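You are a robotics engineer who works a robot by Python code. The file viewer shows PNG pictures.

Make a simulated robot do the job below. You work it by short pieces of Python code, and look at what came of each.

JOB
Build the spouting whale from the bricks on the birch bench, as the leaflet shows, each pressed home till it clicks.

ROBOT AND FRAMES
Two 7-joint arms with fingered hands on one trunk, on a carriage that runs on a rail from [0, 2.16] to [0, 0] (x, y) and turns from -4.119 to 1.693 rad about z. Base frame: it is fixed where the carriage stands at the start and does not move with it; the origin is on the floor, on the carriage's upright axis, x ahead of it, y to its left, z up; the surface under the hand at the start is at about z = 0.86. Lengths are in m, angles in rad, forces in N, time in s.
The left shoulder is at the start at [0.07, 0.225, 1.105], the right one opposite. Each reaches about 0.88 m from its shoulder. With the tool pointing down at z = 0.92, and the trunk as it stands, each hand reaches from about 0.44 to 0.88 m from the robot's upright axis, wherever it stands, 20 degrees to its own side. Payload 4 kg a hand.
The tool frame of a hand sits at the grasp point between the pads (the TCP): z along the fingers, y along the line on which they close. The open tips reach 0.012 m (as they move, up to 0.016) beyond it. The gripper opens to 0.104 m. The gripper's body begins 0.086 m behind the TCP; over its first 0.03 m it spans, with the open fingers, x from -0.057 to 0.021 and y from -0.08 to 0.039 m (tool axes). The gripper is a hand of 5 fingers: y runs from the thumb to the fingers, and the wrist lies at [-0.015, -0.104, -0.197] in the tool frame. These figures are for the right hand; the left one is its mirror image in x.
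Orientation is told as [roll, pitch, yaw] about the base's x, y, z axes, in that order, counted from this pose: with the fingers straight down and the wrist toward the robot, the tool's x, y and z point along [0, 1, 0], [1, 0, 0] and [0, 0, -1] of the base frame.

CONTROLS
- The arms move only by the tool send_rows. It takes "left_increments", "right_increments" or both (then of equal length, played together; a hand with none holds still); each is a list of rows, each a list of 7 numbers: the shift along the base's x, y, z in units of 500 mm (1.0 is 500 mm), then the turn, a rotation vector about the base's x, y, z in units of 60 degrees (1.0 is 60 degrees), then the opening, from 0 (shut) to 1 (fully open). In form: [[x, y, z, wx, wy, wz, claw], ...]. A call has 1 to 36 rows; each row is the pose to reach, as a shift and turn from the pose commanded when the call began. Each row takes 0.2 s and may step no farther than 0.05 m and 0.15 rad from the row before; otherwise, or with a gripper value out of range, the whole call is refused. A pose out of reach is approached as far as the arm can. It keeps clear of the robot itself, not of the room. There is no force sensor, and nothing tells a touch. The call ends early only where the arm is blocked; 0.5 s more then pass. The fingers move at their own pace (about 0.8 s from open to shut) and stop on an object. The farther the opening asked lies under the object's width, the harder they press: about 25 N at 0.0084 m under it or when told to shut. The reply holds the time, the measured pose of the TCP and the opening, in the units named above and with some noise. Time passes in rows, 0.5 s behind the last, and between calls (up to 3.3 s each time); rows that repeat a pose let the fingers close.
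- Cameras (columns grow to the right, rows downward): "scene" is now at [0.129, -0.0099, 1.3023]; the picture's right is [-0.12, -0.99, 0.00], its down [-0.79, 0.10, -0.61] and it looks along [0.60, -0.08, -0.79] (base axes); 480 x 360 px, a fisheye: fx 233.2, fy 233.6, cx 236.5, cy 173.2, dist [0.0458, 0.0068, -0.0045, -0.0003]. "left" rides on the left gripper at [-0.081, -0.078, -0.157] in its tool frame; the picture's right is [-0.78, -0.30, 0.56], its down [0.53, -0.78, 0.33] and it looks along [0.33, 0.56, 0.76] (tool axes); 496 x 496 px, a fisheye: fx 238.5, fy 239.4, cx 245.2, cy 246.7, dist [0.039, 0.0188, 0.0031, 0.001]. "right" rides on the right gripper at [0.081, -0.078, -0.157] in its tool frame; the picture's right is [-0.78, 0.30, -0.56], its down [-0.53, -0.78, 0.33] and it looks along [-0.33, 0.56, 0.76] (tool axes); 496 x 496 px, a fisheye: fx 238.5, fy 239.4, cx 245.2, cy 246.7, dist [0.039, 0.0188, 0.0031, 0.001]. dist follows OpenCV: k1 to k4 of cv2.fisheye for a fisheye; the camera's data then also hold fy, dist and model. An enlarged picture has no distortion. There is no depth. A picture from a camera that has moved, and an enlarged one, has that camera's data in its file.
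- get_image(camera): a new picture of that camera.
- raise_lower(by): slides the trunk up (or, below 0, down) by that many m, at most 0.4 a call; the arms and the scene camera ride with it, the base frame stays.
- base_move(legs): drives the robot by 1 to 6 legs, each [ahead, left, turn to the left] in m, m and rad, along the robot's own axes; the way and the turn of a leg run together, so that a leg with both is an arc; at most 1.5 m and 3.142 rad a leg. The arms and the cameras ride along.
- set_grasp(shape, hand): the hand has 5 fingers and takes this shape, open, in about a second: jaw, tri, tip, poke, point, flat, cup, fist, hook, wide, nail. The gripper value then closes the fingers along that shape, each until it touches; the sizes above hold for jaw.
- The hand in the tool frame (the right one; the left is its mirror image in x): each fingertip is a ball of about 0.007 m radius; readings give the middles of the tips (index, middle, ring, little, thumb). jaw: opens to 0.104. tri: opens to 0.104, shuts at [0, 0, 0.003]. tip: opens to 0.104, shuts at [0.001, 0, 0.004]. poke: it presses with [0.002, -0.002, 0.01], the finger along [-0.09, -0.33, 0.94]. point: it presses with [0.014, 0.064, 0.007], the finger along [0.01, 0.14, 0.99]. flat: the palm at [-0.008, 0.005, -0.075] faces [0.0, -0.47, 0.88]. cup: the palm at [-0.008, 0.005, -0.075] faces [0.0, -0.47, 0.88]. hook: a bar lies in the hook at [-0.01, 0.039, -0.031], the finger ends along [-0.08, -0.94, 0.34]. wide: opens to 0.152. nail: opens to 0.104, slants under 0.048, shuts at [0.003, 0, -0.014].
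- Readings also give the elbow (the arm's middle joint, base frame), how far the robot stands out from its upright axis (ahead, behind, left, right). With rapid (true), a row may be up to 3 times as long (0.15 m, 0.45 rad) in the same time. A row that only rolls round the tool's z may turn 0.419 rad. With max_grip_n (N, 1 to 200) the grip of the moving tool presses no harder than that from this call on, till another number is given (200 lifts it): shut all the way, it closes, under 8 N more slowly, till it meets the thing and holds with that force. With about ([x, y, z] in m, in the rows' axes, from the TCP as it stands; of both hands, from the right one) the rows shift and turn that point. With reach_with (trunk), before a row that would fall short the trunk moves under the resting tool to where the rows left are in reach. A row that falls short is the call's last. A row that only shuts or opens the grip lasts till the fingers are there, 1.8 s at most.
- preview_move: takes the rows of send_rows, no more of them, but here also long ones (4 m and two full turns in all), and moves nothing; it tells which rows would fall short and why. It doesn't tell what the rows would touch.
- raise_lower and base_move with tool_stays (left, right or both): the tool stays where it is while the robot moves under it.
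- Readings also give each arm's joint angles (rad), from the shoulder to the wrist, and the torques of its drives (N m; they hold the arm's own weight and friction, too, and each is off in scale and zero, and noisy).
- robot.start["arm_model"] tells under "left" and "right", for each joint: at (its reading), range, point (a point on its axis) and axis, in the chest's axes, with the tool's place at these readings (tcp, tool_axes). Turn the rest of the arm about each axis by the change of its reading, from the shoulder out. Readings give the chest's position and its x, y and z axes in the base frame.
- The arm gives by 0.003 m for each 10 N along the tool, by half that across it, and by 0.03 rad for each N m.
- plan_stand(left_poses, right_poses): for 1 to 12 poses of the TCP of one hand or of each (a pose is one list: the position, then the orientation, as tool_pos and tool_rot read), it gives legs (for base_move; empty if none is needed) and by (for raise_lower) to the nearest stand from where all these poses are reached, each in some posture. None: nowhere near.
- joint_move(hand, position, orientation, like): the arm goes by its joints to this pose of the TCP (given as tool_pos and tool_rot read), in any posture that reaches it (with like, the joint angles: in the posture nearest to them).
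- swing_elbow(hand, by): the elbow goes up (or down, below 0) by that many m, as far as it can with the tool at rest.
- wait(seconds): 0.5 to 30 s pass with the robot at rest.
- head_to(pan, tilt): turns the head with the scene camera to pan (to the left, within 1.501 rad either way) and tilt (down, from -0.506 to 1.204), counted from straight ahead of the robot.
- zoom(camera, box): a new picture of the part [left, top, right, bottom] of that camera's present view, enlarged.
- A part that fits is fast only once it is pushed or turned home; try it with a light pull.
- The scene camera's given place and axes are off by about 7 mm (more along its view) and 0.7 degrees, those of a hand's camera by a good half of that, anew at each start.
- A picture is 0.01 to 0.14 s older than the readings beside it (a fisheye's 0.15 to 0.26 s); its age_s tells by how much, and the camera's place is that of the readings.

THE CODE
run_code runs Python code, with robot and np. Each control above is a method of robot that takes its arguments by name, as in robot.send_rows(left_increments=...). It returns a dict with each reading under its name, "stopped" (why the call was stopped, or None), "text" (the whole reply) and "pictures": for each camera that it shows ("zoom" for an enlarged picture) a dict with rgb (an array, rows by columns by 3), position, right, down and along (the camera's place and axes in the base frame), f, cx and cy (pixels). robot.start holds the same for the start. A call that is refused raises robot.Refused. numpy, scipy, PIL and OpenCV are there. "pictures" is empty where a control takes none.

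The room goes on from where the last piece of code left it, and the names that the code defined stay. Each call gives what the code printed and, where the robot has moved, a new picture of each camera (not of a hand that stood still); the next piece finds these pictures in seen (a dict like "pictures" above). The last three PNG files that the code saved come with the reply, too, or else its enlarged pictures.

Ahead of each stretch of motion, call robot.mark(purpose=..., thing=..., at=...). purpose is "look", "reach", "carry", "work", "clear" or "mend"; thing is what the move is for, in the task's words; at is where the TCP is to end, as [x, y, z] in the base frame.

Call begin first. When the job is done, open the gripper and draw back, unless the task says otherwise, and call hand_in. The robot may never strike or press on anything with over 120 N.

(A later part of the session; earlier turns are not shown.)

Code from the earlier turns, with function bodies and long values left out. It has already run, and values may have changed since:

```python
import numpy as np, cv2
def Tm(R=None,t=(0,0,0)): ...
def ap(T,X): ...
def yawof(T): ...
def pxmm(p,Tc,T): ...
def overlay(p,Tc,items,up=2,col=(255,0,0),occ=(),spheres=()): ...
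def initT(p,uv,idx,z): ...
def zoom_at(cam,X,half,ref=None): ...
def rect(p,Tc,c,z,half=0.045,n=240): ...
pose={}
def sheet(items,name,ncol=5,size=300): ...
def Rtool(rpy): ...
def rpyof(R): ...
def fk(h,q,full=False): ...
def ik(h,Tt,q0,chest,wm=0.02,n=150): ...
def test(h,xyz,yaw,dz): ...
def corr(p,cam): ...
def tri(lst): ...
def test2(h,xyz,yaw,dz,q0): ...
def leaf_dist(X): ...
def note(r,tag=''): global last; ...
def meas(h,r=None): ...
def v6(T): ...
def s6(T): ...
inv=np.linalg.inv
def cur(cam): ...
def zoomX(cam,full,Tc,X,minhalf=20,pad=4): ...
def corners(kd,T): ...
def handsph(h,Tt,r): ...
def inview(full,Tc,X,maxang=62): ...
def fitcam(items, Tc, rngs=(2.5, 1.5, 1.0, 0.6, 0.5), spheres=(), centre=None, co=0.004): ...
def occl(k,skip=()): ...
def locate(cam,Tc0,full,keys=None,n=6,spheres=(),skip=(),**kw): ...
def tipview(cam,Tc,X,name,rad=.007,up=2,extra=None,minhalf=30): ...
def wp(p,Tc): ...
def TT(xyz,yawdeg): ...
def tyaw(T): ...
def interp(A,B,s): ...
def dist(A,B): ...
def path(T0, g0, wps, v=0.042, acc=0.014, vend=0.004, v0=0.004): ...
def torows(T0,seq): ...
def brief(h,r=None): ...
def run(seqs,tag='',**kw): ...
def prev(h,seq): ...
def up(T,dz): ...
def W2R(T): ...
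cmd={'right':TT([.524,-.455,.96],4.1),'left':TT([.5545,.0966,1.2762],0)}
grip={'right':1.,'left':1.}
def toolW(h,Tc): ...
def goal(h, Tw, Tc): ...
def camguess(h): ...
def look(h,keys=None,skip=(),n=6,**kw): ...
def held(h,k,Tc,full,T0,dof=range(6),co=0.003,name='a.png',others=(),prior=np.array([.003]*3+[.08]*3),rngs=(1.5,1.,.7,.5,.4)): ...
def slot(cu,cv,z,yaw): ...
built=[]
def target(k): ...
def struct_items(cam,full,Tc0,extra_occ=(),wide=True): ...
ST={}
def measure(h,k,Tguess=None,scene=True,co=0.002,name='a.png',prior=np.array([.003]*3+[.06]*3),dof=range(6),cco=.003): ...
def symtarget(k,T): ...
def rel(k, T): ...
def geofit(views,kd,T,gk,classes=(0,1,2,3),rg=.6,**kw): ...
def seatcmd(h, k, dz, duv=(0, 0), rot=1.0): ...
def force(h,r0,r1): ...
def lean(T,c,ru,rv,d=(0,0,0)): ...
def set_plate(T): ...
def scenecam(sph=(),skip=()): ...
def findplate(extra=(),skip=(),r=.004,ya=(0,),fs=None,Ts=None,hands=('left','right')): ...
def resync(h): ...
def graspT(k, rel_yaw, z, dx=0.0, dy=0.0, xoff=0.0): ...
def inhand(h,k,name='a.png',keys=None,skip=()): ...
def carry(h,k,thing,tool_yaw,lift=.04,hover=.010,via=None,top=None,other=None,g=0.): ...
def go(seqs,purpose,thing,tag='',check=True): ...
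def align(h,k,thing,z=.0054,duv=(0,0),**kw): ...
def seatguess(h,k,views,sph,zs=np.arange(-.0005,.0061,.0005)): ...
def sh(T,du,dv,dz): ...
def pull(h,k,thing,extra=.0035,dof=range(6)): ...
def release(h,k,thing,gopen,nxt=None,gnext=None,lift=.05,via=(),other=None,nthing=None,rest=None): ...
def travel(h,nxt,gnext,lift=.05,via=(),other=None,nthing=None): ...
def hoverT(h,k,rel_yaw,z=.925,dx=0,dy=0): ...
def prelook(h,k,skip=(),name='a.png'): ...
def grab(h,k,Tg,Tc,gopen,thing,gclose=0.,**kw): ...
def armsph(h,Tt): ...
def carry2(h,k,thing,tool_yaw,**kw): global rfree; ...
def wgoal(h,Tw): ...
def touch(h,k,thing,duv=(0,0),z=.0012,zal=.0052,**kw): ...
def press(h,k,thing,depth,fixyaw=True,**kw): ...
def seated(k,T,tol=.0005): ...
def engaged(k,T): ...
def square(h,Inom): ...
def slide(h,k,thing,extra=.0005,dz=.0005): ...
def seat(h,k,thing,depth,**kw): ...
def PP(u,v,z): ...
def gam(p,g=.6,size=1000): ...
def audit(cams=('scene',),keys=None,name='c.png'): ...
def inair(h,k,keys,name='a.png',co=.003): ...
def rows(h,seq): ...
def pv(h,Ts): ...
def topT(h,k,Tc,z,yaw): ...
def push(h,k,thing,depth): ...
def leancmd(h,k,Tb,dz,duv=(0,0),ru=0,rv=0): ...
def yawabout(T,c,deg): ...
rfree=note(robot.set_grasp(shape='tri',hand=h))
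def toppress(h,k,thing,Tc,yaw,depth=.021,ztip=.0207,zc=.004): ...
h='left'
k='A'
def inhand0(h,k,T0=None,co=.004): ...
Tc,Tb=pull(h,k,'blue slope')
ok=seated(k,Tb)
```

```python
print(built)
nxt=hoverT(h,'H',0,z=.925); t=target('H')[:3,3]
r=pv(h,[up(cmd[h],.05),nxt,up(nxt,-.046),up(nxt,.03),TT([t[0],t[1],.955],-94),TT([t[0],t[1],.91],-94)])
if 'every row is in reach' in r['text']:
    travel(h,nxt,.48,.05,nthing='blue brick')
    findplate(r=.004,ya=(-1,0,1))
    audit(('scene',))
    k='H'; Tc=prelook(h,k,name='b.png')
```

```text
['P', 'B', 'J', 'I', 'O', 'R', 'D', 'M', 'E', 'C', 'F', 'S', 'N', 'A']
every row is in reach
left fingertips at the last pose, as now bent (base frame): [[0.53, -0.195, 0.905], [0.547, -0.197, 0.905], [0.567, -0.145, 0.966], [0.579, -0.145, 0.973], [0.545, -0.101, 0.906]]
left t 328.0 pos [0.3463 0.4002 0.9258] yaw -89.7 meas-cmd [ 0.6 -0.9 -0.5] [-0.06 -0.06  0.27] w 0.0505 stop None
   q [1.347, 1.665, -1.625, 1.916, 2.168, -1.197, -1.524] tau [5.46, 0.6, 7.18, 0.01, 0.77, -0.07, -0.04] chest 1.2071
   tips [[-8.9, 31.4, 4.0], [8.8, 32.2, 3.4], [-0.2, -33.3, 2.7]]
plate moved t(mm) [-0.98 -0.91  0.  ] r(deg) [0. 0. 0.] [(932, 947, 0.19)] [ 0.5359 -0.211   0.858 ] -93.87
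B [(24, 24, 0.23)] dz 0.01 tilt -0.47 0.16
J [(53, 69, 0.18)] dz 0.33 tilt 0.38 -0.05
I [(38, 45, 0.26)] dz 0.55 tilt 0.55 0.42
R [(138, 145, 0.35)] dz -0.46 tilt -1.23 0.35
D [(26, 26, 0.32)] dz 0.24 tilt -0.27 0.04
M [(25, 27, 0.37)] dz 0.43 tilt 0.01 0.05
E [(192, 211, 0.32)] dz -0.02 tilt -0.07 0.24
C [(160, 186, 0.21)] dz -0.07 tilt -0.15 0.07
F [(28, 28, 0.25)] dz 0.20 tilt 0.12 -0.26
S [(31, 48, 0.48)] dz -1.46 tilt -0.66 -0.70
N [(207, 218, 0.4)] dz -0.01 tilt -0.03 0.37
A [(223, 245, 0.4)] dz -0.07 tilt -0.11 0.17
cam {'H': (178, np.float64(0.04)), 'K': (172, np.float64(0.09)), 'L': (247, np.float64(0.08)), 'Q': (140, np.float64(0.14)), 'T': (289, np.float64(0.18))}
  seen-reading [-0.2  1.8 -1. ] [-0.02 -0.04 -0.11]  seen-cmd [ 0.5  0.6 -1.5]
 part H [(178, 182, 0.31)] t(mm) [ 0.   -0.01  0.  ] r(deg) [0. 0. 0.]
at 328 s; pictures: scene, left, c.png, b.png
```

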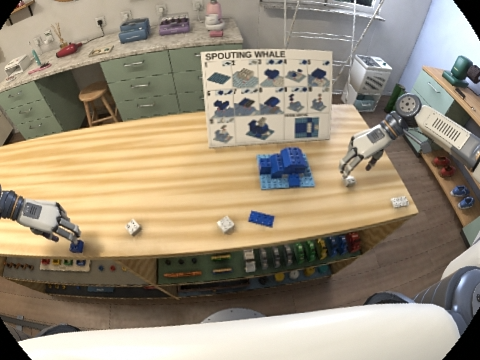

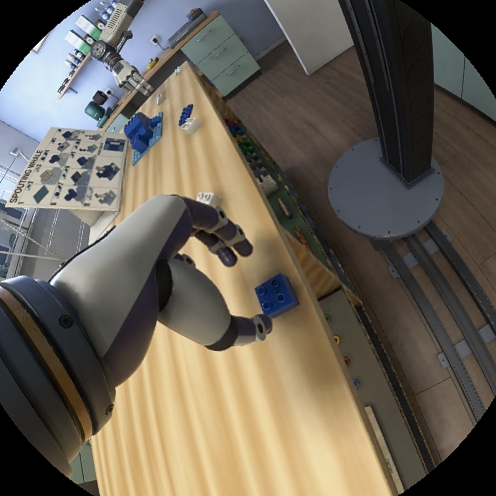

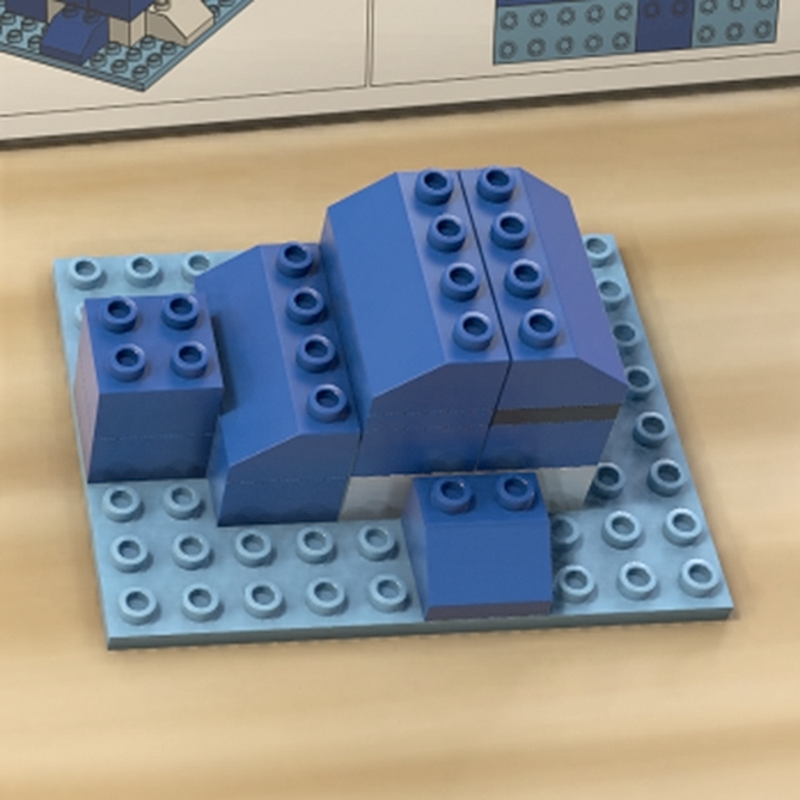

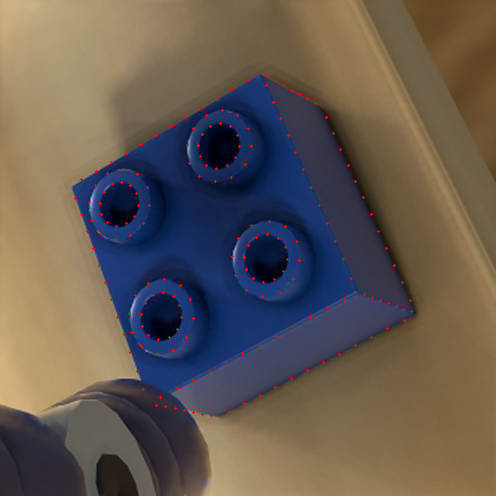

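```python
grab(h,k,graspT(k,0,.021),Tc,.48,'blue brick')
inhand0(h,k)
seq=carry(h,k,'blue brick',-94,lift=.05,hover=.010)
for T_,g_ in seq[::2]: print(np.round(T_[:3,3],4),round(np.degrees(yawof(T_))-90,1),g_)
```

```text
left t 331.1 pos [0.3463 0.4003 0.8797] yaw -90.2 meas-cmd [ 1.1 -0.5 -0.8] [ 0.09 -0.21 -0.13] w 0.0261 stop None
   q [1.272, 1.618, -1.688, 1.871, 2.166, -1.093, -1.611] tau [5.18, 1.35, 7.03, 0.71, 0.75, -0.15, -0.06] chest 1.2071
   tips [[-9.3, 19.4, 4.1], [8.7, 19.3, 2.9], [-0.4, -21.3, 2.6]]
held H [(140, 148, 0.32)] pos [0.3469 0.4036 0.859 ] rpy [  0.86   1.26 -92.07]
 in tool t(mm) [ 0.89 -1.29 20.73] r(deg) [-124.26 -128.32   -0.47]
hover [ 0.5396 -0.1483  0.9349] [ -0.8  -1.2 -92. ]
[0.3452 0.4008 0.8908] -90.1 0.0
[0.3554 0.372  0.9318] -90.2 0.0
[0.3823 0.2959 0.9351] -90.5 0.0
[0.4093 0.2198 0.9385] -90.7 0.0
[0.4362 0.1437 0.9419] -91.0 0.0
[0.4632 0.0675 0.9453] -91.3 0.0
[ 0.4901 -0.0086  0.9487] -91.5 0.0
[ 0.5169 -0.0844  0.952 ] -91.8 0.0
[ 0.5365 -0.1395  0.953 ] -92.0 0.0
[ 0.5396 -0.1483  0.9349] -92.0 0.0
at 331 s; pictures: scene, left, b.png
```

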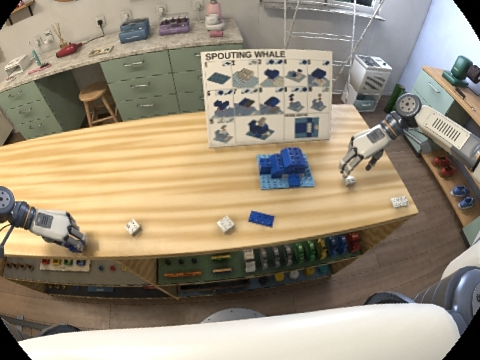

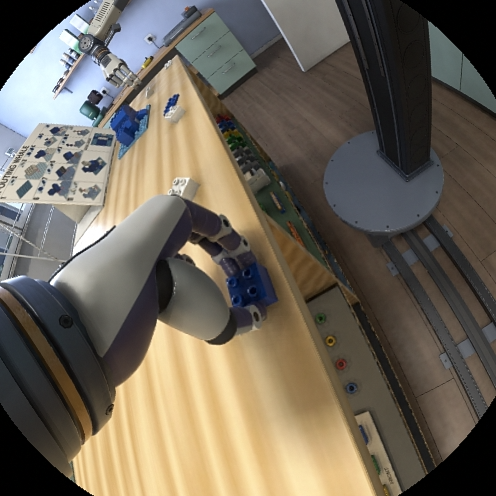

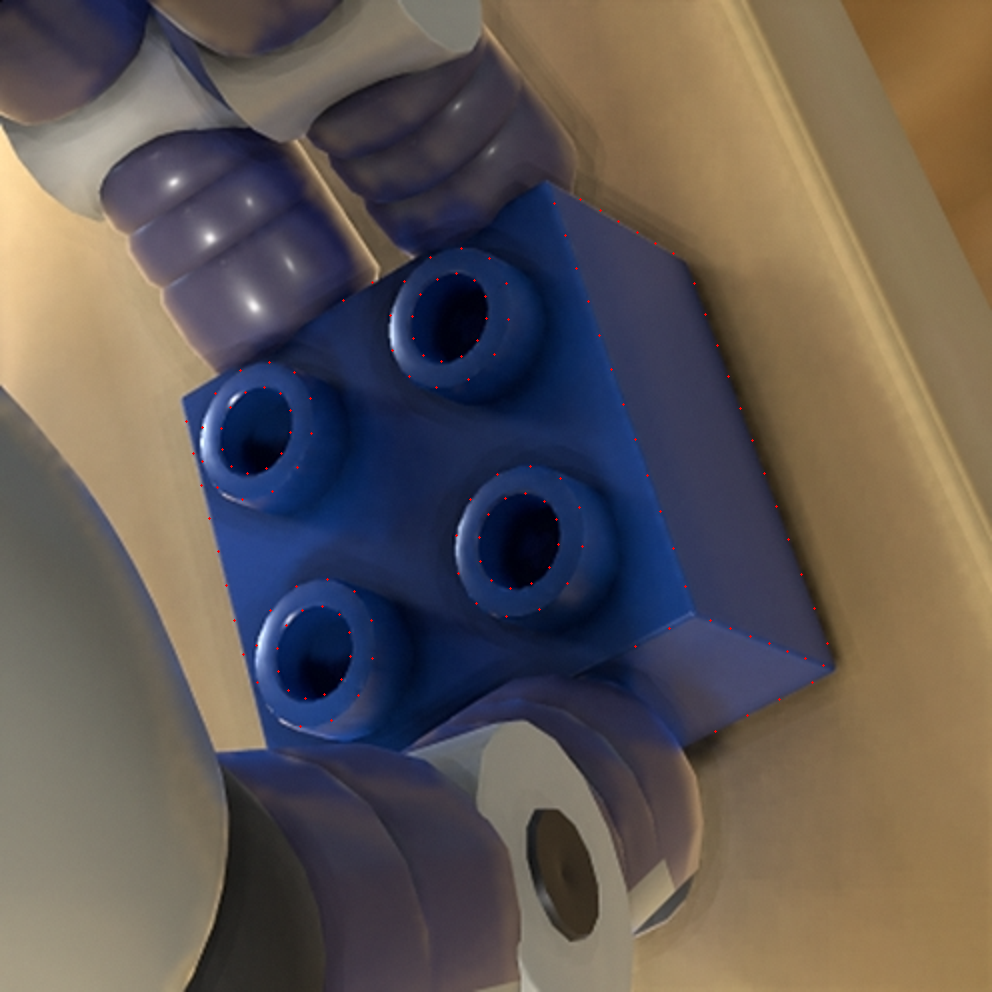

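```python
carry2(h,k,'blue brick',-94,lift=.05,hover=.010)
Tc,Tb=measure(h,k,co=.003)
print(' in tool',s6(inv(toolW(h,Tc))@Tb))
```

```text
hover [ 0.5396 -0.1483  0.9349] [ -0.8  -1.2 -92. ]
left t 335.4 pos [ 0.5405 -0.1491  0.9365] yaw -91.7 meas-cmd [ 0.9 -0.8  1.6] [ 0.25 -0.1   0.35] w 0.0233 stop None
   q [1.459, 0.093, -1.642, 1.215, 1.874, -0.887, -0.623] tau [17.42, -1.57, 7.89, 0.45, 0.37, 0.55, -0.11] chest 1.2082
   tips [[-9.3, 19.4, 4.1], [8.7, 19.3, 2.9], [-0.4, -21.3, 2.6]]
cam [(644, 0.09), None, (42, 0.1), (68, 0.11), (46, 0.13), None, (129, 0.13), (38, 0.17), (48, 0.19), (105, 0.13), (65, 0.2), (27, 0.29), (49, 0.22), (127, 0.15), (120, 0.09)] seen-reading [-0.2  0.1 -3.1] [-0.08  0.03 -0.14]
 hand view  [(140, 146, 0.23)] t(mm) [ 1.35  1.34 10.31] r(deg) [ 0.42 -0.63 -0.46]
 both views [(139, 146, 0.27), (138, 154, 0.33)] t(mm) [ 1.38  1.32 10.26] r(deg) [ 0.33 -0.68 -0.46]
 moved in hand t(mm) [0.58 0.36 0.3 ] r(deg) [ 0.27 -0.85 -0.67]
 in tool t(mm) [ 1.22 -0.7  20.43] r(deg) [-123.79 -129.36    0.75]
at 336 s; pictures: scene, left, a.png
```

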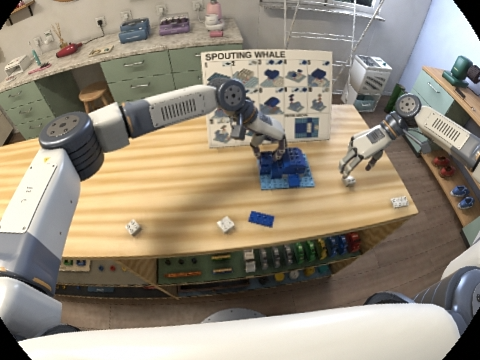

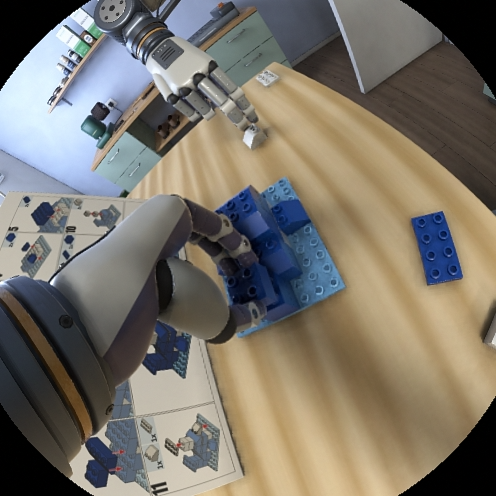

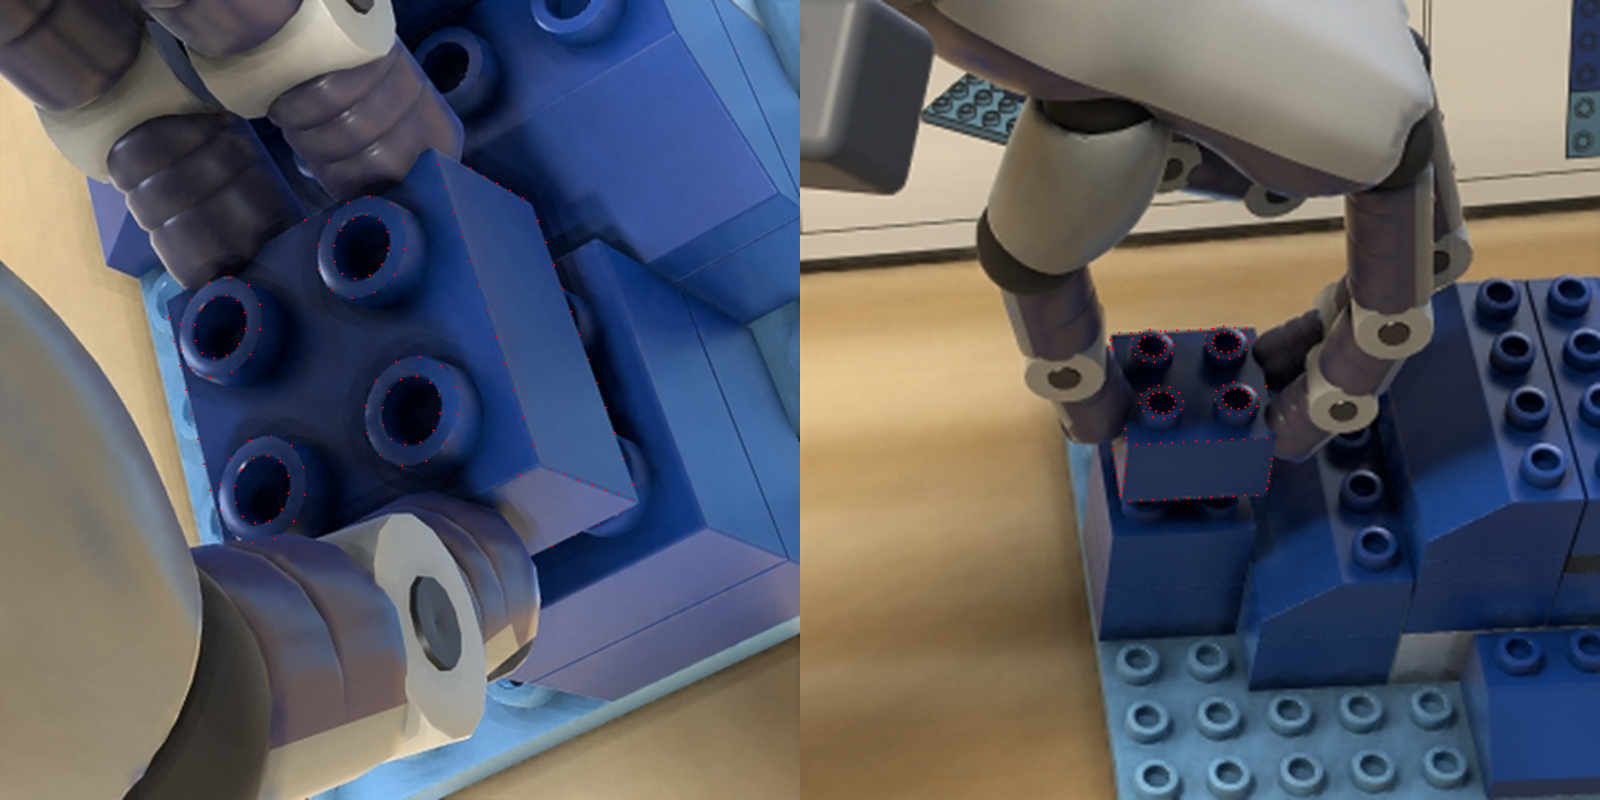

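```python
Tc,Tb=seat(h,k,'blue brick',.0155,zal=.006)
```

```text
left t 337.1 pos [ 0.539  -0.1475  0.9275] yaw -91.6 meas-cmd [ 0.6 -0.4  1.7] [-0.09 -0.11 -0.06] w 0.0237 stop None
   q [1.463, 0.093, -1.667, 1.211, 1.892, -0.876, -0.63] tau [15.46, -1.87, 4.74, -0.02, 0.1, 0.01, -0.07] chest 1.2076
   tips [[-8.2, 18.7, 2.9], [8.7, 19.3, 2.9], [-1.3, -20.9, 2.2]]
 force [ 0.1 -0.2  6.3]
cam [(654, 0.09), None, (41, 0.17), (60, 0.14), (46, 0.14), (4, 0.26), (128, 0.1), (38, 0.2), (48, 0.22), (96, 0.15), (46, 0.17), (28, 0.28), (46, 0.22), (115, 0.17), (113, 0.1)] seen-reading [ 0.1  0.6 -0.7] [-0.04  0.04 -0.18]
 hand view  [(141, 147, 0.21)] t(mm) [-0.6  -0.97  4.02] r(deg) [ 0.54 -0.16  2.03]
 both views [(139, 145, 0.26), (139, 151, 0.35)] t(mm) [-0.43 -0.89  3.78] r(deg) [ 0.43 -0.28  1.97]
 moved in hand t(mm) [ 0.18 -0.52  0.27] r(deg) [0.42 0.02 2.42]
left t 338.2 pos [ 0.541  -0.1488  0.9263] yaw -92.7 meas-cmd [ 1.3 -1.   0.5] [-0.27 -0.15  0.23] w 0.0234 stop None
   q [1.456, 0.086, -1.658, 1.196, 1.901, -0.89, -0.66] tau [16.42, -2.76, 6.67, -0.34, 0.06, 0.44, -0.15] chest 1.2075
   tips [[-9.2, 18.9, 4.1], [7.9, 19.4, 3.2], [-1.3, -20.9, 2.2]]
 force [-1.1  1.3  5.3]
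cam [(669, 0.1), None, (43, 0.17), (63, 0.11), (47, 0.15), (7, 0.28), (130, 0.13), (38, 0.22), (48, 0.22), (97, 0.14), (52, 0.17), (27, 0.29), (46, 0.22), (113, 0.14), (114, 0.09)] seen-reading [-0.8  1.  -0.5] [ 0.07  0.06 -0.24]
 hand view  [(139, 146, 0.22)] t(mm) [0.07 0.1  3.06] r(deg) [-0.34 -0.22  0.13]
 both views [(140, 146, 0.23), (138, 151, 0.37)] t(mm) [0.23 0.15 2.87] r(deg) [-0.47 -0.34  0.08]
 moved in hand t(mm) [-0.11 -0.12 -0.02] r(deg) [-0.93  0.01 -0.75]
left t 340.0 pos [ 0.5398 -0.1481  0.922 ] yaw -92.9 meas-cmd [ 0.1 -0.3 12.9] [-0.45 -0.43  0.06] w 0.0246 stop None
   q [1.438, 0.08, -1.653, 1.182, 1.892, -0.887, -0.674] tau [7.19, -2.72, -1.61, -0.3, -0.7, -1.01, -0.31] chest 1.2073
   tips [[-8.6, 18.1, 3.1], [8.5, 19.6, 1.7], [-0.4, -21.4, 3.1]]
 force [ 1.1  2.4 24. ]
cam [(656, 0.08), None, (42, 0.18), (59, 0.1), (49, 0.11), (7, 0.19), (126, 0.12), (38, 0.17), (48, 0.2), (91, 0.14), (48, 0.19), (28, 0.28), (46, 0.23), (104, 0.16), (115, 0.11)] seen-reading [-0.1 -0.5 -1.2] [-0.   -0.02  0.06]
 hand view  [(139, 146, 0.26)] t(mm) [-0.47 -0.35  0.62] r(deg) [-0.1   0.46  0.16]
 both views [(123, 130, 0.3), (124, 139, 0.29)] t(mm) [ 0.2   0.1  -0.23] r(deg) [-0.07 -0.07 -0.05]
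 moved in hand t(mm) [-0.93  0.15  1.94] r(deg) [ 0.02  0.51 -0.2 ]
 in tool t(mm) [ 0.72 -1.56 18.24] r(deg) [-125.42 -127.74   -0.36]
 corner heights [-0.23 -0.27 -0.19 -0.23]
SEATED True
at 340 s; pictures: scene, left, a.png
```

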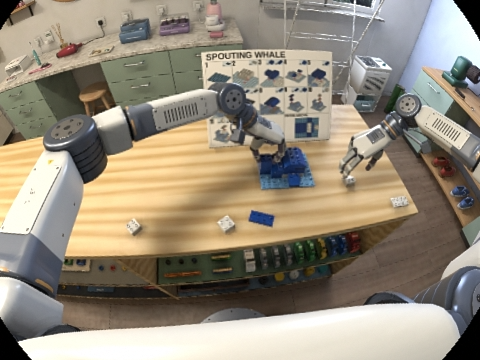

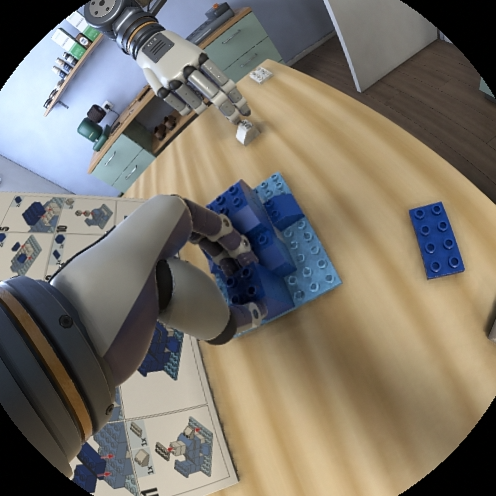

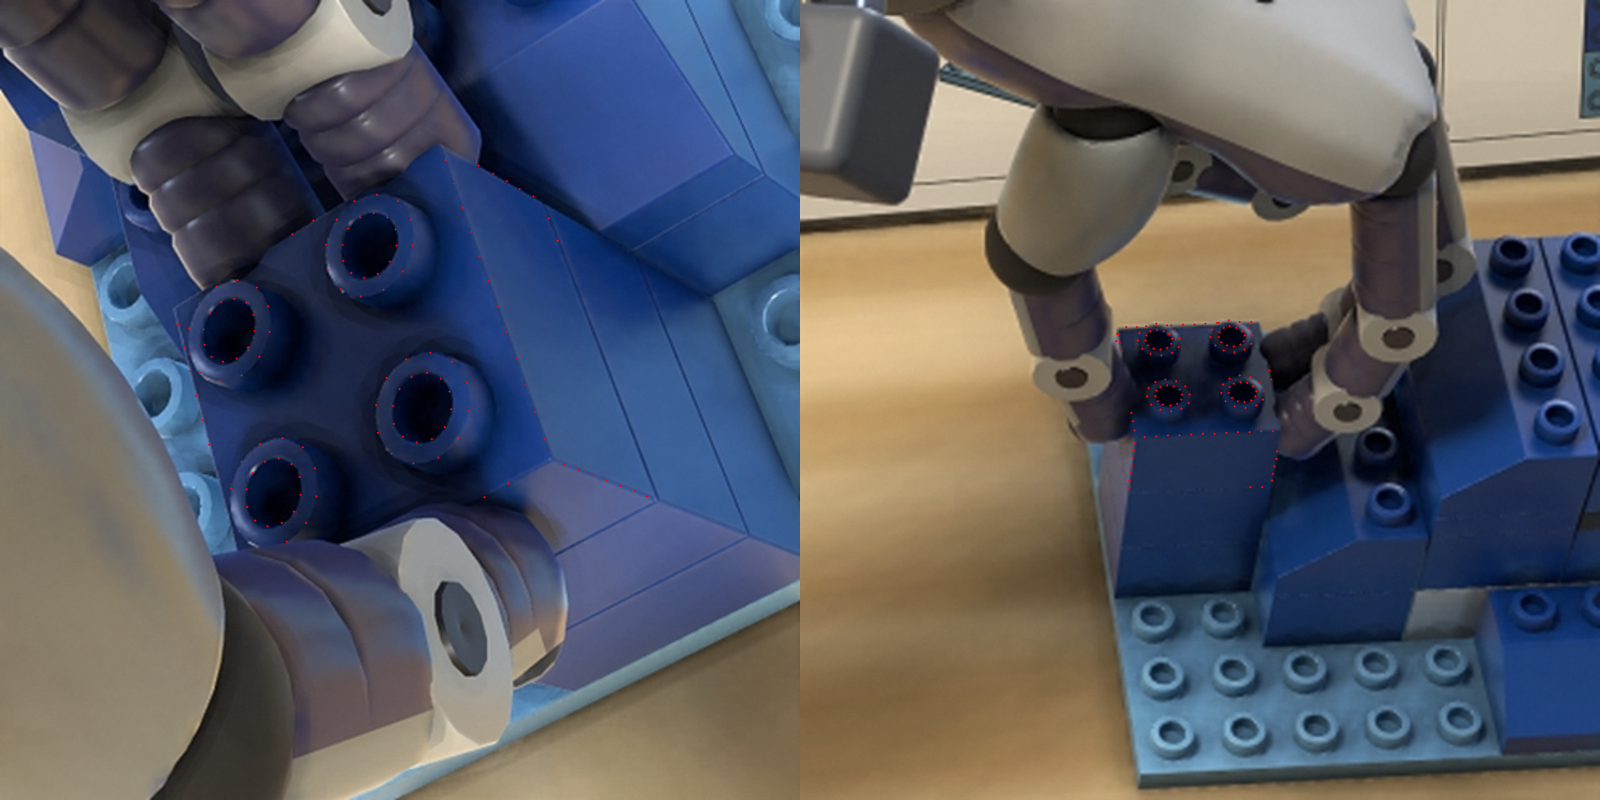

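```python
Tc,Tb=pull(h,k,'blue brick'); ok=seated(k,Tb); print(ok)
nxt=hoverT(h,'L',90,z=.905); t=target('L')[:3,3]
r=pv(h,[up(cmd[h],.045),nxt,up(nxt,-.05),up(nxt,.05),TT([t[0],t[1],.96],-94),TT([t[0],t[1],.92],-94)])
if ok and 'every row is in reach' in r['text']:
    release(h,k,'blue brick',.42,nxt,.6,lift=.045,nthing='blue plate')
    note(robot.set_grasp(shape='nail',hand=h)); grip[h]=1.
    findplate(r=.004,ya=(-1,0,1))
    k='L'; Tc=prelook(h,k,name='b.png')
```

```text
left t 341.1 pos [ 0.54   -0.1489  0.9257] yaw -93.1 meas-cmd [ 0.3 -1.1 -0.8] [ 0.08  0.   -0.12] w 0.0233 stop None
   q [1.447, 0.079, -1.646, 1.185, 1.89, -0.906, -0.667] tau [19.09, -2.43, 7.17, 1.47, 0.5, 0.4, 0.06] chest 1.2069
   tips [[-8.4, 18.9, 3.8], [8.6, 19.2, 2.3], [-1.6, -20.7, 3.0]]
 rose 3.7 force [0.8 0.  0.7]
cam [(660, 0.09), None, (44, 0.11), (62, 0.11), (49, 0.09), (8, 0.17), (128, 0.13), (37, 0.14), (47, 0.17), (97, 0.14), (49, 0.17), (27, 0.24), (43, 0.22), (108, 0.16), (112, 0.1)] seen-reading [ 0.1  0.5 -3.4] [-0.27  0.13  0.27]
 hand view  [(142, 147, 0.28)] t(mm) [-0.28 -0.18  0.38] r(deg) [-0.28  0.49  0.09]
 both views [(142, 147, 0.36), (126, 154, 0.29)] t(mm) [ 0.25  0.11 -0.22] r(deg) [-0.28 -0.07 -0.07]
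 moved in hand t(mm) [ 0.33 -0.16 -1.43] r(deg) [ 0.39 -0.23 -0.04]
 corner heights [-0.16 -0.31 -0.12 -0.27]
True
every row is in reach
left fingertips at the last pose, as now bent (base frame): [[0.531, -0.166, 0.915], [0.548, -0.167, 0.916], [0.566, -0.146, 0.985], [0.578, -0.145, 0.99], [0.542, -0.127, 0.916]]
left t 342.6 pos [ 0.5404 -0.149   0.9228] yaw -93.1 meas-cmd [ 0.7 -1.2 -0.2] [ 0.08  0.   -0.12] w 0.0436 stop None
   q [1.44, 0.079, -1.646, 1.182, 1.888, -0.902, -0.67] tau [18.09, -3.26, 7.36, 0.59, 0.42, 0.53, 0.01] chest 1.207
   tips [[-8.3, 29.6, 4.5], [8.3, 29.0, 4.1], [0.0, -29.8, 2.6]]
left t 345.6 pos [ 0.3867 -0.1116  0.9069] yaw -23.5 meas-cmd [-0.5 -0.9  0.6] [-0.19 -0.29 -0.16] w 0.062 stop None
   q [1.588, 0.058, -1.92, 2.056, 0.749, -1.344, 1.796] tau [13.29, -2.47, 6.77, -0.63, -0.69, -0.2, -0.13] chest 1.2058
   tips [[-8.0, 37.9, 4.6], [7.9, 37.4, 3.8], [-0.1, -39.1, 2.9]]
plate moved t(mm) [-0.34  0.11  0.  ] r(deg) [ 0.    0.   -0.44] [(531, 535, 0.16)] [ 0.536  -0.2107  0.858 ] -94.31
cam {'L': (299, np.float64(0.04)), 'Q': (140, np.float64(0.08)), 'G': (175, np.float64(0.04)), 'T': (301, np.float64(0.03))}
  seen-reading [-0.4  1.1 -1.2] [ 0.1  -0.02 -0.15]  seen-cmd [-0.5 -0.1 -0.9]
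 part L [(299, 309, 0.21)] t(mm) [0.01 0.01 0.  ] r(deg) [ 0.    0.   -0.13]
at 350 s; pictures: scene, left, a.png, b.png
```

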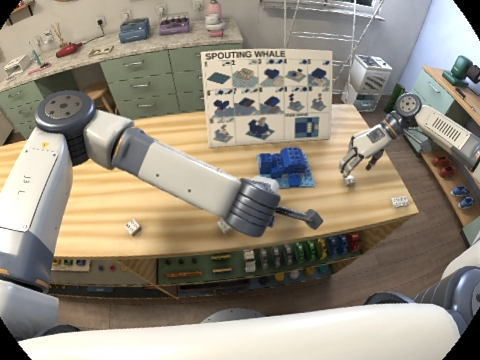

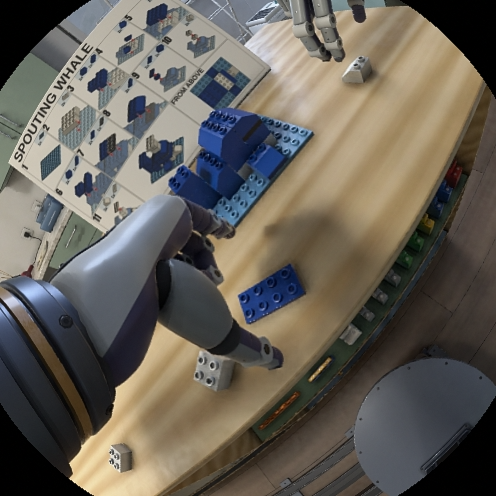

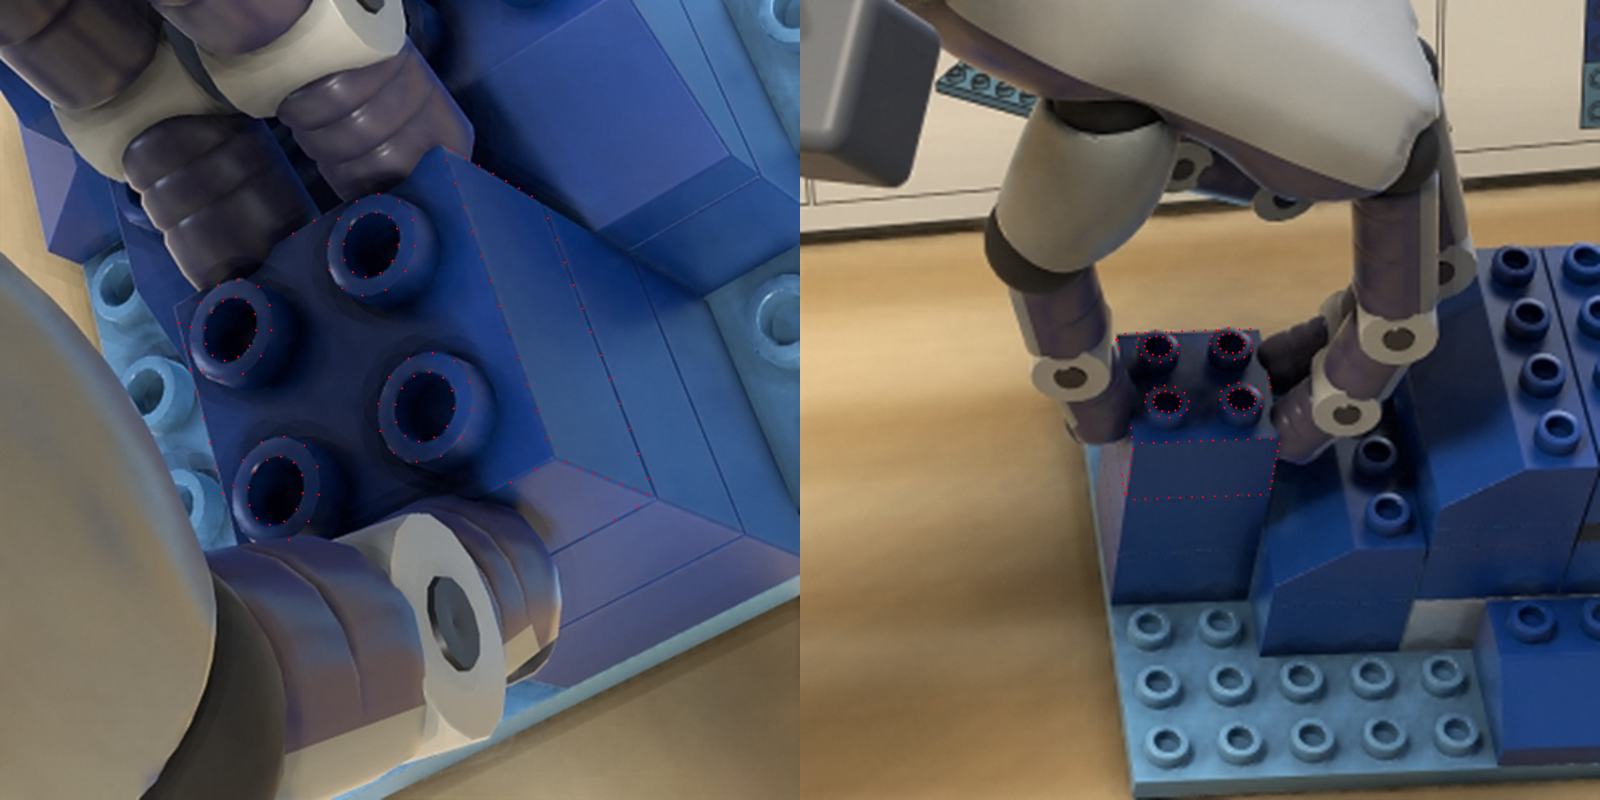

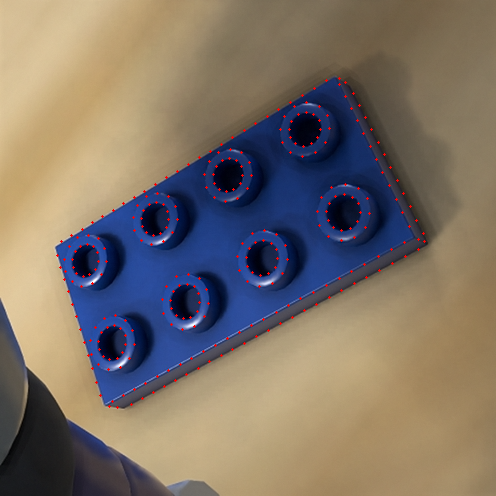

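```python
def nailpick(h,k,relyaw,Tc,thing,keys,xo=0.,force_n=6,z=-.0023):
    global rfree
    Tg=graspT(k,relyaw,.012,xoff=0.)@Tm(None,[xo,0,0])
    Tcmd=goal(h,Tg,Tc); c0=cmd[h].copy()
    robot.mark(purpose='reach',thing=thing,at=up(Tcmd,z-.012)[:3,3].tolist())
    run({h:[(interp(c0,Tcmd,s),.40) for s in (.05,.15,.35,.62,.87,1.)]},'nail down'); rfree=last
    assert last[h+'_gripper_width']<.048
    Tc,full,items=look(h,keys=keys); print(s6(inv(toolW(h,Tc))@pose[k]))
    Tg=graspT(k,relyaw,z,xoff=0.)@Tm(None,[xo,0,0]); Tcmd=goal(h,Tg,Tc); c0=cmd[h].copy()
    run({h:[(interp(c0,Tcmd,s),.40) for s in (.35,.75,.95,1.)]+[(Tcmd,0.)]},'nail grab',max_grip_n=force_n); note(robot.wait(seconds=.5))
    print(force(h,rfree,last), last[h+'_fingertips'][0],last[h+'_fingertips'][4], last[h+'_gripper_width'])
    inhand0(h,k)
nailpick(h,k,90,Tc,'blue plate',['L','Q','G','T'],xo=.0003)
```

```text
left t 351.6 pos [ 0.3894 -0.1114  0.8712] yaw -23.2 meas-cmd [ 1.5 -1.4  0.3] [0.04 0.13 0.  ] w 0.0414 stop None
   q [1.515, 0.051, -1.974, 2.009, 0.672, -1.319, 1.808] tau [12.78, -2.25, 6.45, 0.22, -0.72, -0.26, -0.14] chest 1.2058
   tips [[-1.2, 27.8, -13.0], [8.7, -4.0, -47.7], [-1.1, -29.2, -15.2]]
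cam {'L': (232, np.float64(0.11)), 'Q': (143, np.float64(0.08)), 'G': (115, np.float64(0.46)), 'T': (59, np.float64(0.07))}
  seen-reading [-2.7  1.6  0.1] [0.18 0.17 0.09]  seen-cmd [-1.2  0.2  0.4]
t(mm) [-0.35  0.88 13.29] r(deg) [ -0.63 179.96  -0.9 ]
left t 354.1 pos [ 0.3896 -0.1107  0.8556] yaw -23.7 meas-cmd [ 1.  -0.3  0.3] [ 0.07  0.11 -0.06] w 0.0261 stop None
   q [1.487, 0.042, -2.012, 1.984, 0.621, -1.297, 1.82] tau [14.2, -1.91, 6.2, 0.89, -0.46, -0.22, -0.19] chest 1.2084
   tips [[-1.6, 20.4, -13.1], [9.5, -3.5, -52.8], [-2.4, -21.7, -14.7]]
[-0.4 -0.3  1.9] [-0.0016, 0.0204, -0.0131] [-0.0024, -0.0217, -0.0147] 0.0261
held L [(193, 199, 0.17)] pos [ 0.3879 -0.1097  0.8593] rpy [  -0.1     0.08 -113.59]
 in tool t(mm) [-1.48 -0.81 -3.67] r(deg) [  -0.12 -179.86   -0.52]
at 355 s; pictures: scene, left, b.png
```

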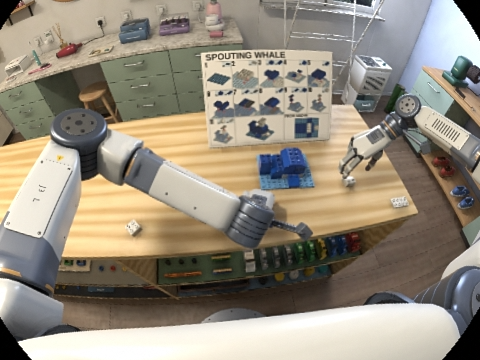

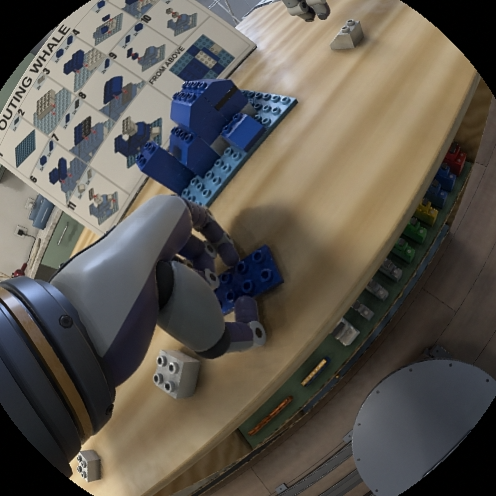

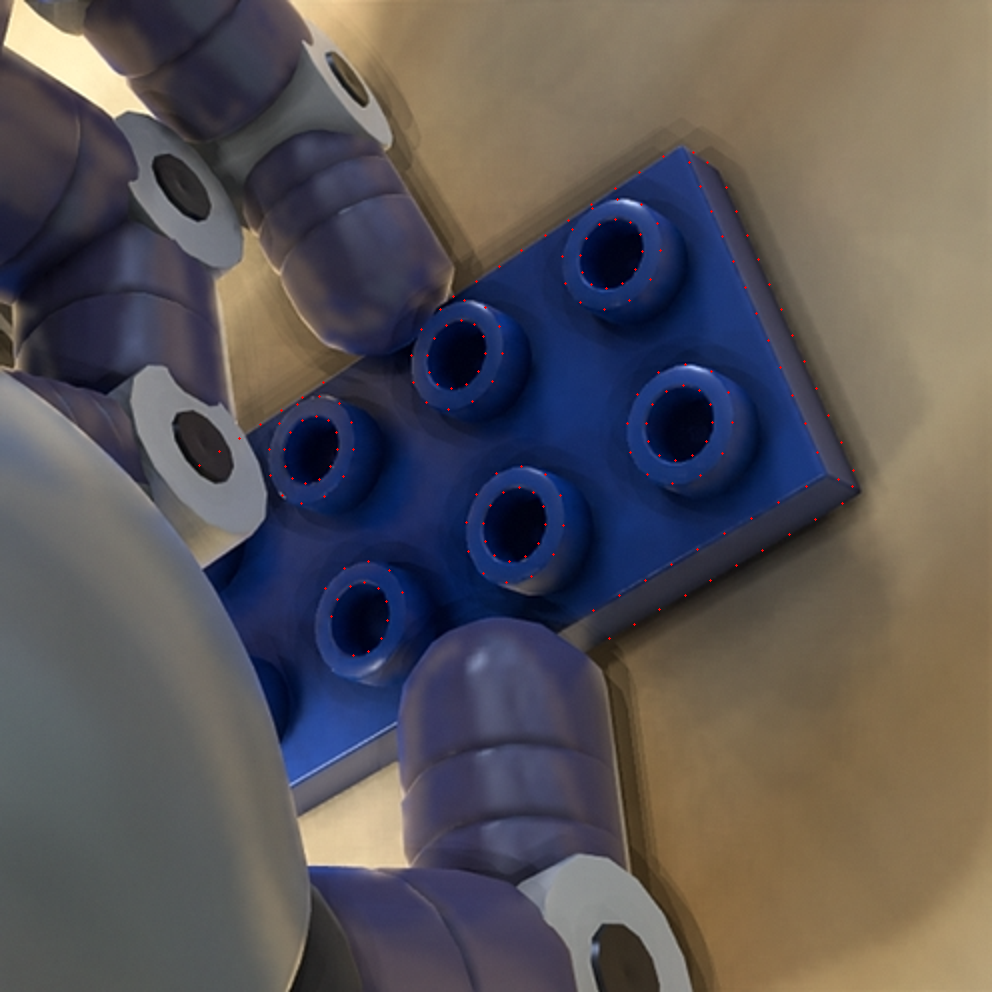

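```python
seq=carry(h,k,'blue plate',-94,lift=.08,hover=.012)[:-1]
c0=cmd[h].copy(); seq=[(up(c0,.003),0.)]+seq
for T_,g_ in seq: print(np.round(T_[:3,3],4),round(np.degrees(yawof(T_))-90,1),g_)
go({h:seq},'carry','blue plate','carry L'); rfree=note(robot.wait(seconds=.5))
Tc,Tb=measure(h,k,co=.003,prior=np.array([.003]*3+[.15]*3))
print(' in tool',s6(inv(toolW(h,Tc))@Tb))
```

```text
hover [ 0.5422 -0.1481  0.9316] [ -0.1  -0.3 -94.4]
[ 0.3886 -0.1104  0.8583] -23.6 0.0
[ 0.3886 -0.1104  0.8657] -23.6 0.0
[ 0.3886 -0.1104  0.8891] -23.6 0.0
[ 0.3905 -0.1108  0.9249] -24.5 0.0
[ 0.4059 -0.1146  0.9371] -31.6 0.0
[ 0.4215 -0.1184  0.9388] -38.8 0.0
[ 0.4372 -0.1223  0.9404] -46.0 0.0
[ 0.4528 -0.1261  0.9421] -53.2 0.0
[ 0.4685 -0.13    0.9438] -60.4 0.0
[ 0.4842 -0.1338  0.9454] -67.6 0.0
[ 0.4998 -0.1377  0.9471] -74.8 0.0
[ 0.5154 -0.1415  0.9488] -82.0 0.0
[ 0.5284 -0.1447  0.9502] -88.0 0.0
[ 0.538  -0.147   0.9503] -92.4 0.0
[ 0.5421 -0.148   0.9381] -94.3 0.0
[ 0.5422 -0.1481  0.9316] -94.4 0.0
left t 358.2 pos [ 0.5439 -0.1493  0.9308] yaw -94.3 meas-cmd [ 1.7 -1.2 -0.8] [-0.18  0.04  0.07] w 0.0244 stop None
   q [1.478, 0.073, -1.688, 1.175, 1.95, -0.885, -0.712] tau [18.27, -2.87, 7.2, 0.18, 0.33, 0.56, -0.02] chest 1.2081
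   tips [[-2.8, 20.2, -13.0], [8.7, -1.9, -58.8], [-3.5, -22.2, -14.8]]
cam [(633, 0.08), None, (42, 0.15), (65, 0.09), (45, 0.09), (20, 0.2), (127, 0.13), (38, 0.19), (50, 0.19), (109, 0.09), (47, 0.15), (28, 0.29), (51, 0.17), (132, 0.13), (146, 0.13), (29, 0.16)] seen-reading [-0.2  1.  -1.3] [ 0.1   0.13 -0.06]
 hand view  [(203, 208, 0.18)] t(mm) [0.56 1.57 9.82] r(deg) [13.32  0.99  1.17]
 both views [(203, 208, 0.28), (257, 286, 0.47)] t(mm) [0.72 1.7  9.54] r(deg) [13.61  0.76  1.29]
 moved in hand t(mm) [-0.41  0.15 -1.82] r(deg) [-0.79 13.72  1.28]
 in tool t(mm) [-1.07 -0.67 -1.85] r(deg) [  -1.91 -166.12   -1.65]
at 359 s; pictures: scene, left, a.png
```

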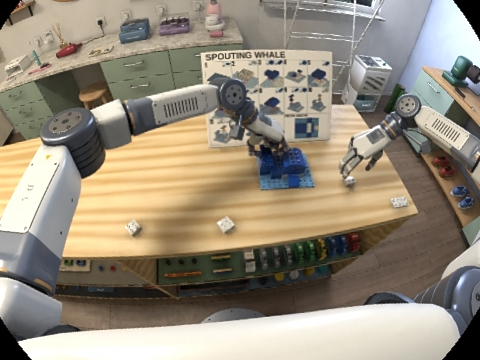

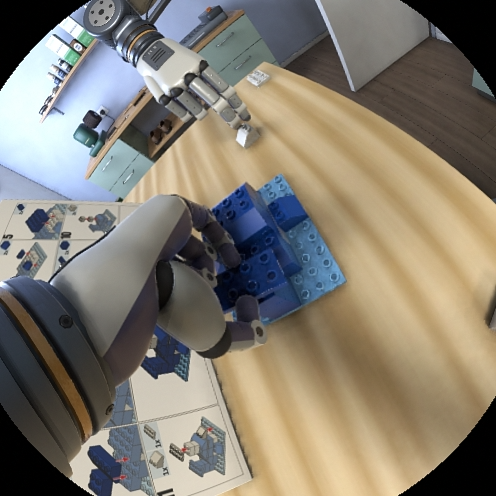

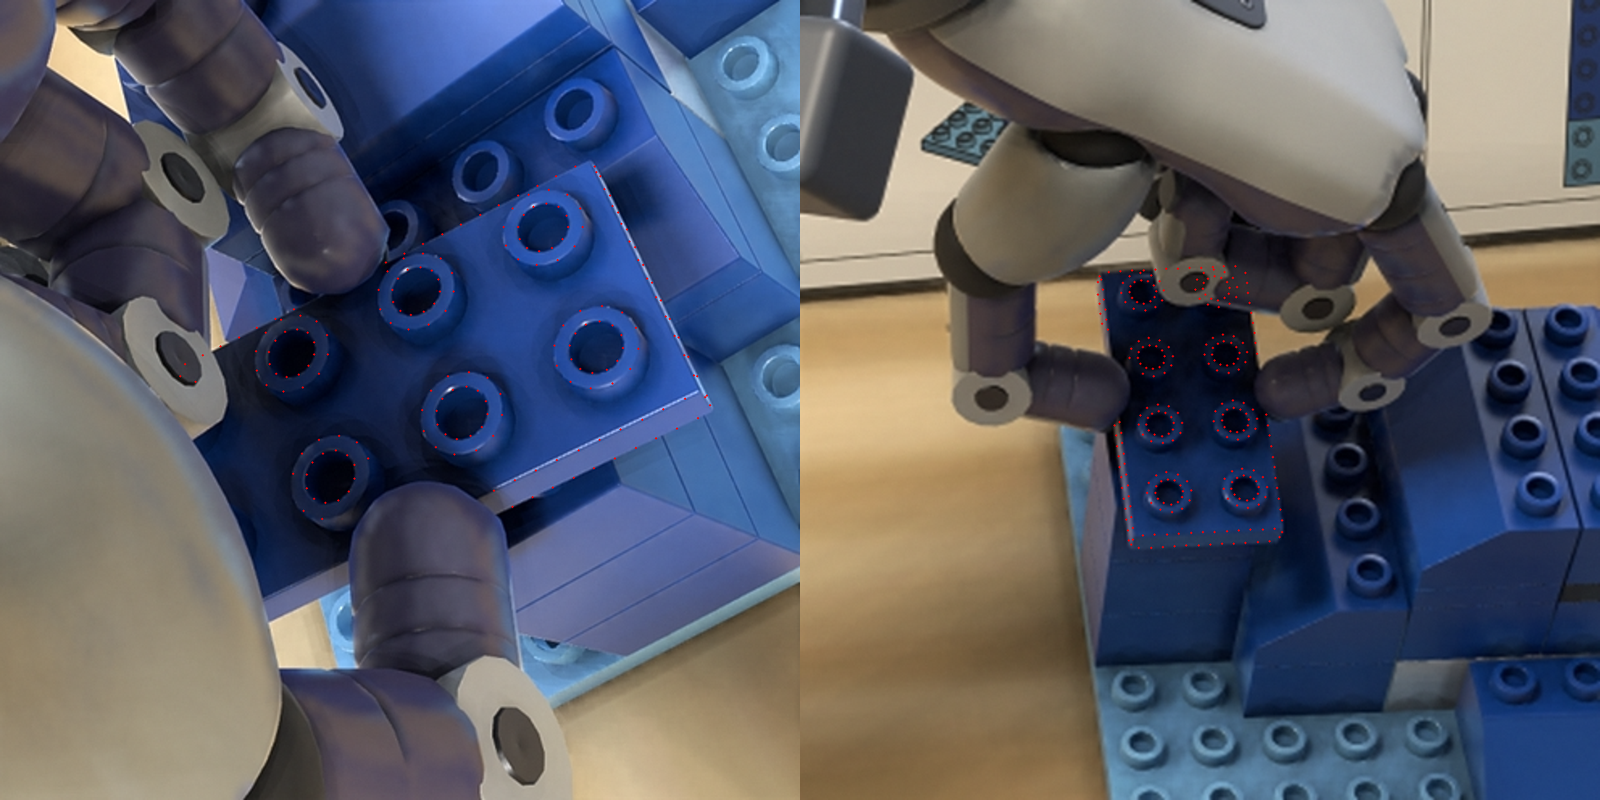

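```python
def nailset(h,k,thing,z,zmid=None):
    Tb=ST[h,'Tb']; v=v6(rel(k,Tb))
    Tl=lean(Tb,ap(Tb,[0,0,.0035])[0],-np.degrees(v[3]),0); print('levelled',s6(rel(k,Tl)))
    T1=leancmd(h,k,Tl,z); c0=cmd[h].copy(); ST[h,'T0']=up(T1,-z)
    robot.mark(purpose='work',thing=thing,at=T1[:3,3].tolist())
    zc=c0[2,3]-T1[2,3]; zm=zc*.7 if zmid is None else zmid-z
    seq=[(interp(c0,up(T1,zm),.6),0),(up(T1,zm),0),(up(T1,zm*.6),0),(up(T1,zm*.25),0),(T1,0)]
    run({h:seq},'set '+k); note(robot.wait(seconds=.5)); print(' force',force(h,rfree,last))
    t=symtarget(k,Tb)
    Tc,Tb=measure(h,k,Tguess=up(lean(t,t[:3,3],2,0),.004),co=.002,prior=np.array([.003]*3+[.15]*3))
    print(' in tool',s6(inv(toolW(h,Tc))@Tb)); return Tc,Tb
Tc,Tb=nailset(h,k,'blue plate',.0025,zmid=.0075)
```

```text
levelled t(mm) [0.72 0.88 9.44] r(deg) [0.   0.91 1.19]
left t 360.0 pos [ 0.543  -0.1483  0.9259] yaw -95.6 meas-cmd [ 1.6 -0.9  1.2] [-0.07  0.05 -0.  ] w 0.0245 stop None
   q [1.457, 0.079, -1.676, 1.169, 1.953, -0.887, -0.754] tau [17.02, -3.46, 6.97, -0.61, 0.39, 0.13, -0.03] chest 1.2082
   tips [[-2.8, 20.2, -13.0], [8.7, -1.9, -58.8], [-3.5, -22.2, -14.8]]
 force [ 1.4 -0.9  1.7]
cam [(623, 0.09), None, (43, 0.11), (56, 0.09), (46, 0.1), (18, 0.33), (128, 0.13), (38, 0.22), (52, 0.2), (116, 0.09), (40, 0.18), (28, 0.26), (55, 0.19), (112, 0.14), (134, 0.12), (25, 0.18)] seen-reading [-0.6  0.3 -1.9] [ 0.13 -0.01 -0.15]
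 hand view  [(204, 207, 0.15)] t(mm) [ 0.09 -0.02  4.33] r(deg) [7.26 0.62 0.02]
 both views [(204, 207, 0.23), (255, 287, 0.41)] t(mm) [0.33 0.13 3.92] r(deg) [7.37 0.44 0.04]
 moved in hand t(mm) [0.34 0.04 0.25] r(deg) [-0.63 -6.3  -0.19]
 in tool t(mm) [-1.46 -0.62 -2.01] r(deg) [  -1.9  -172.42   -2.57]
at 361 s; pictures: scene, left, a.png
```

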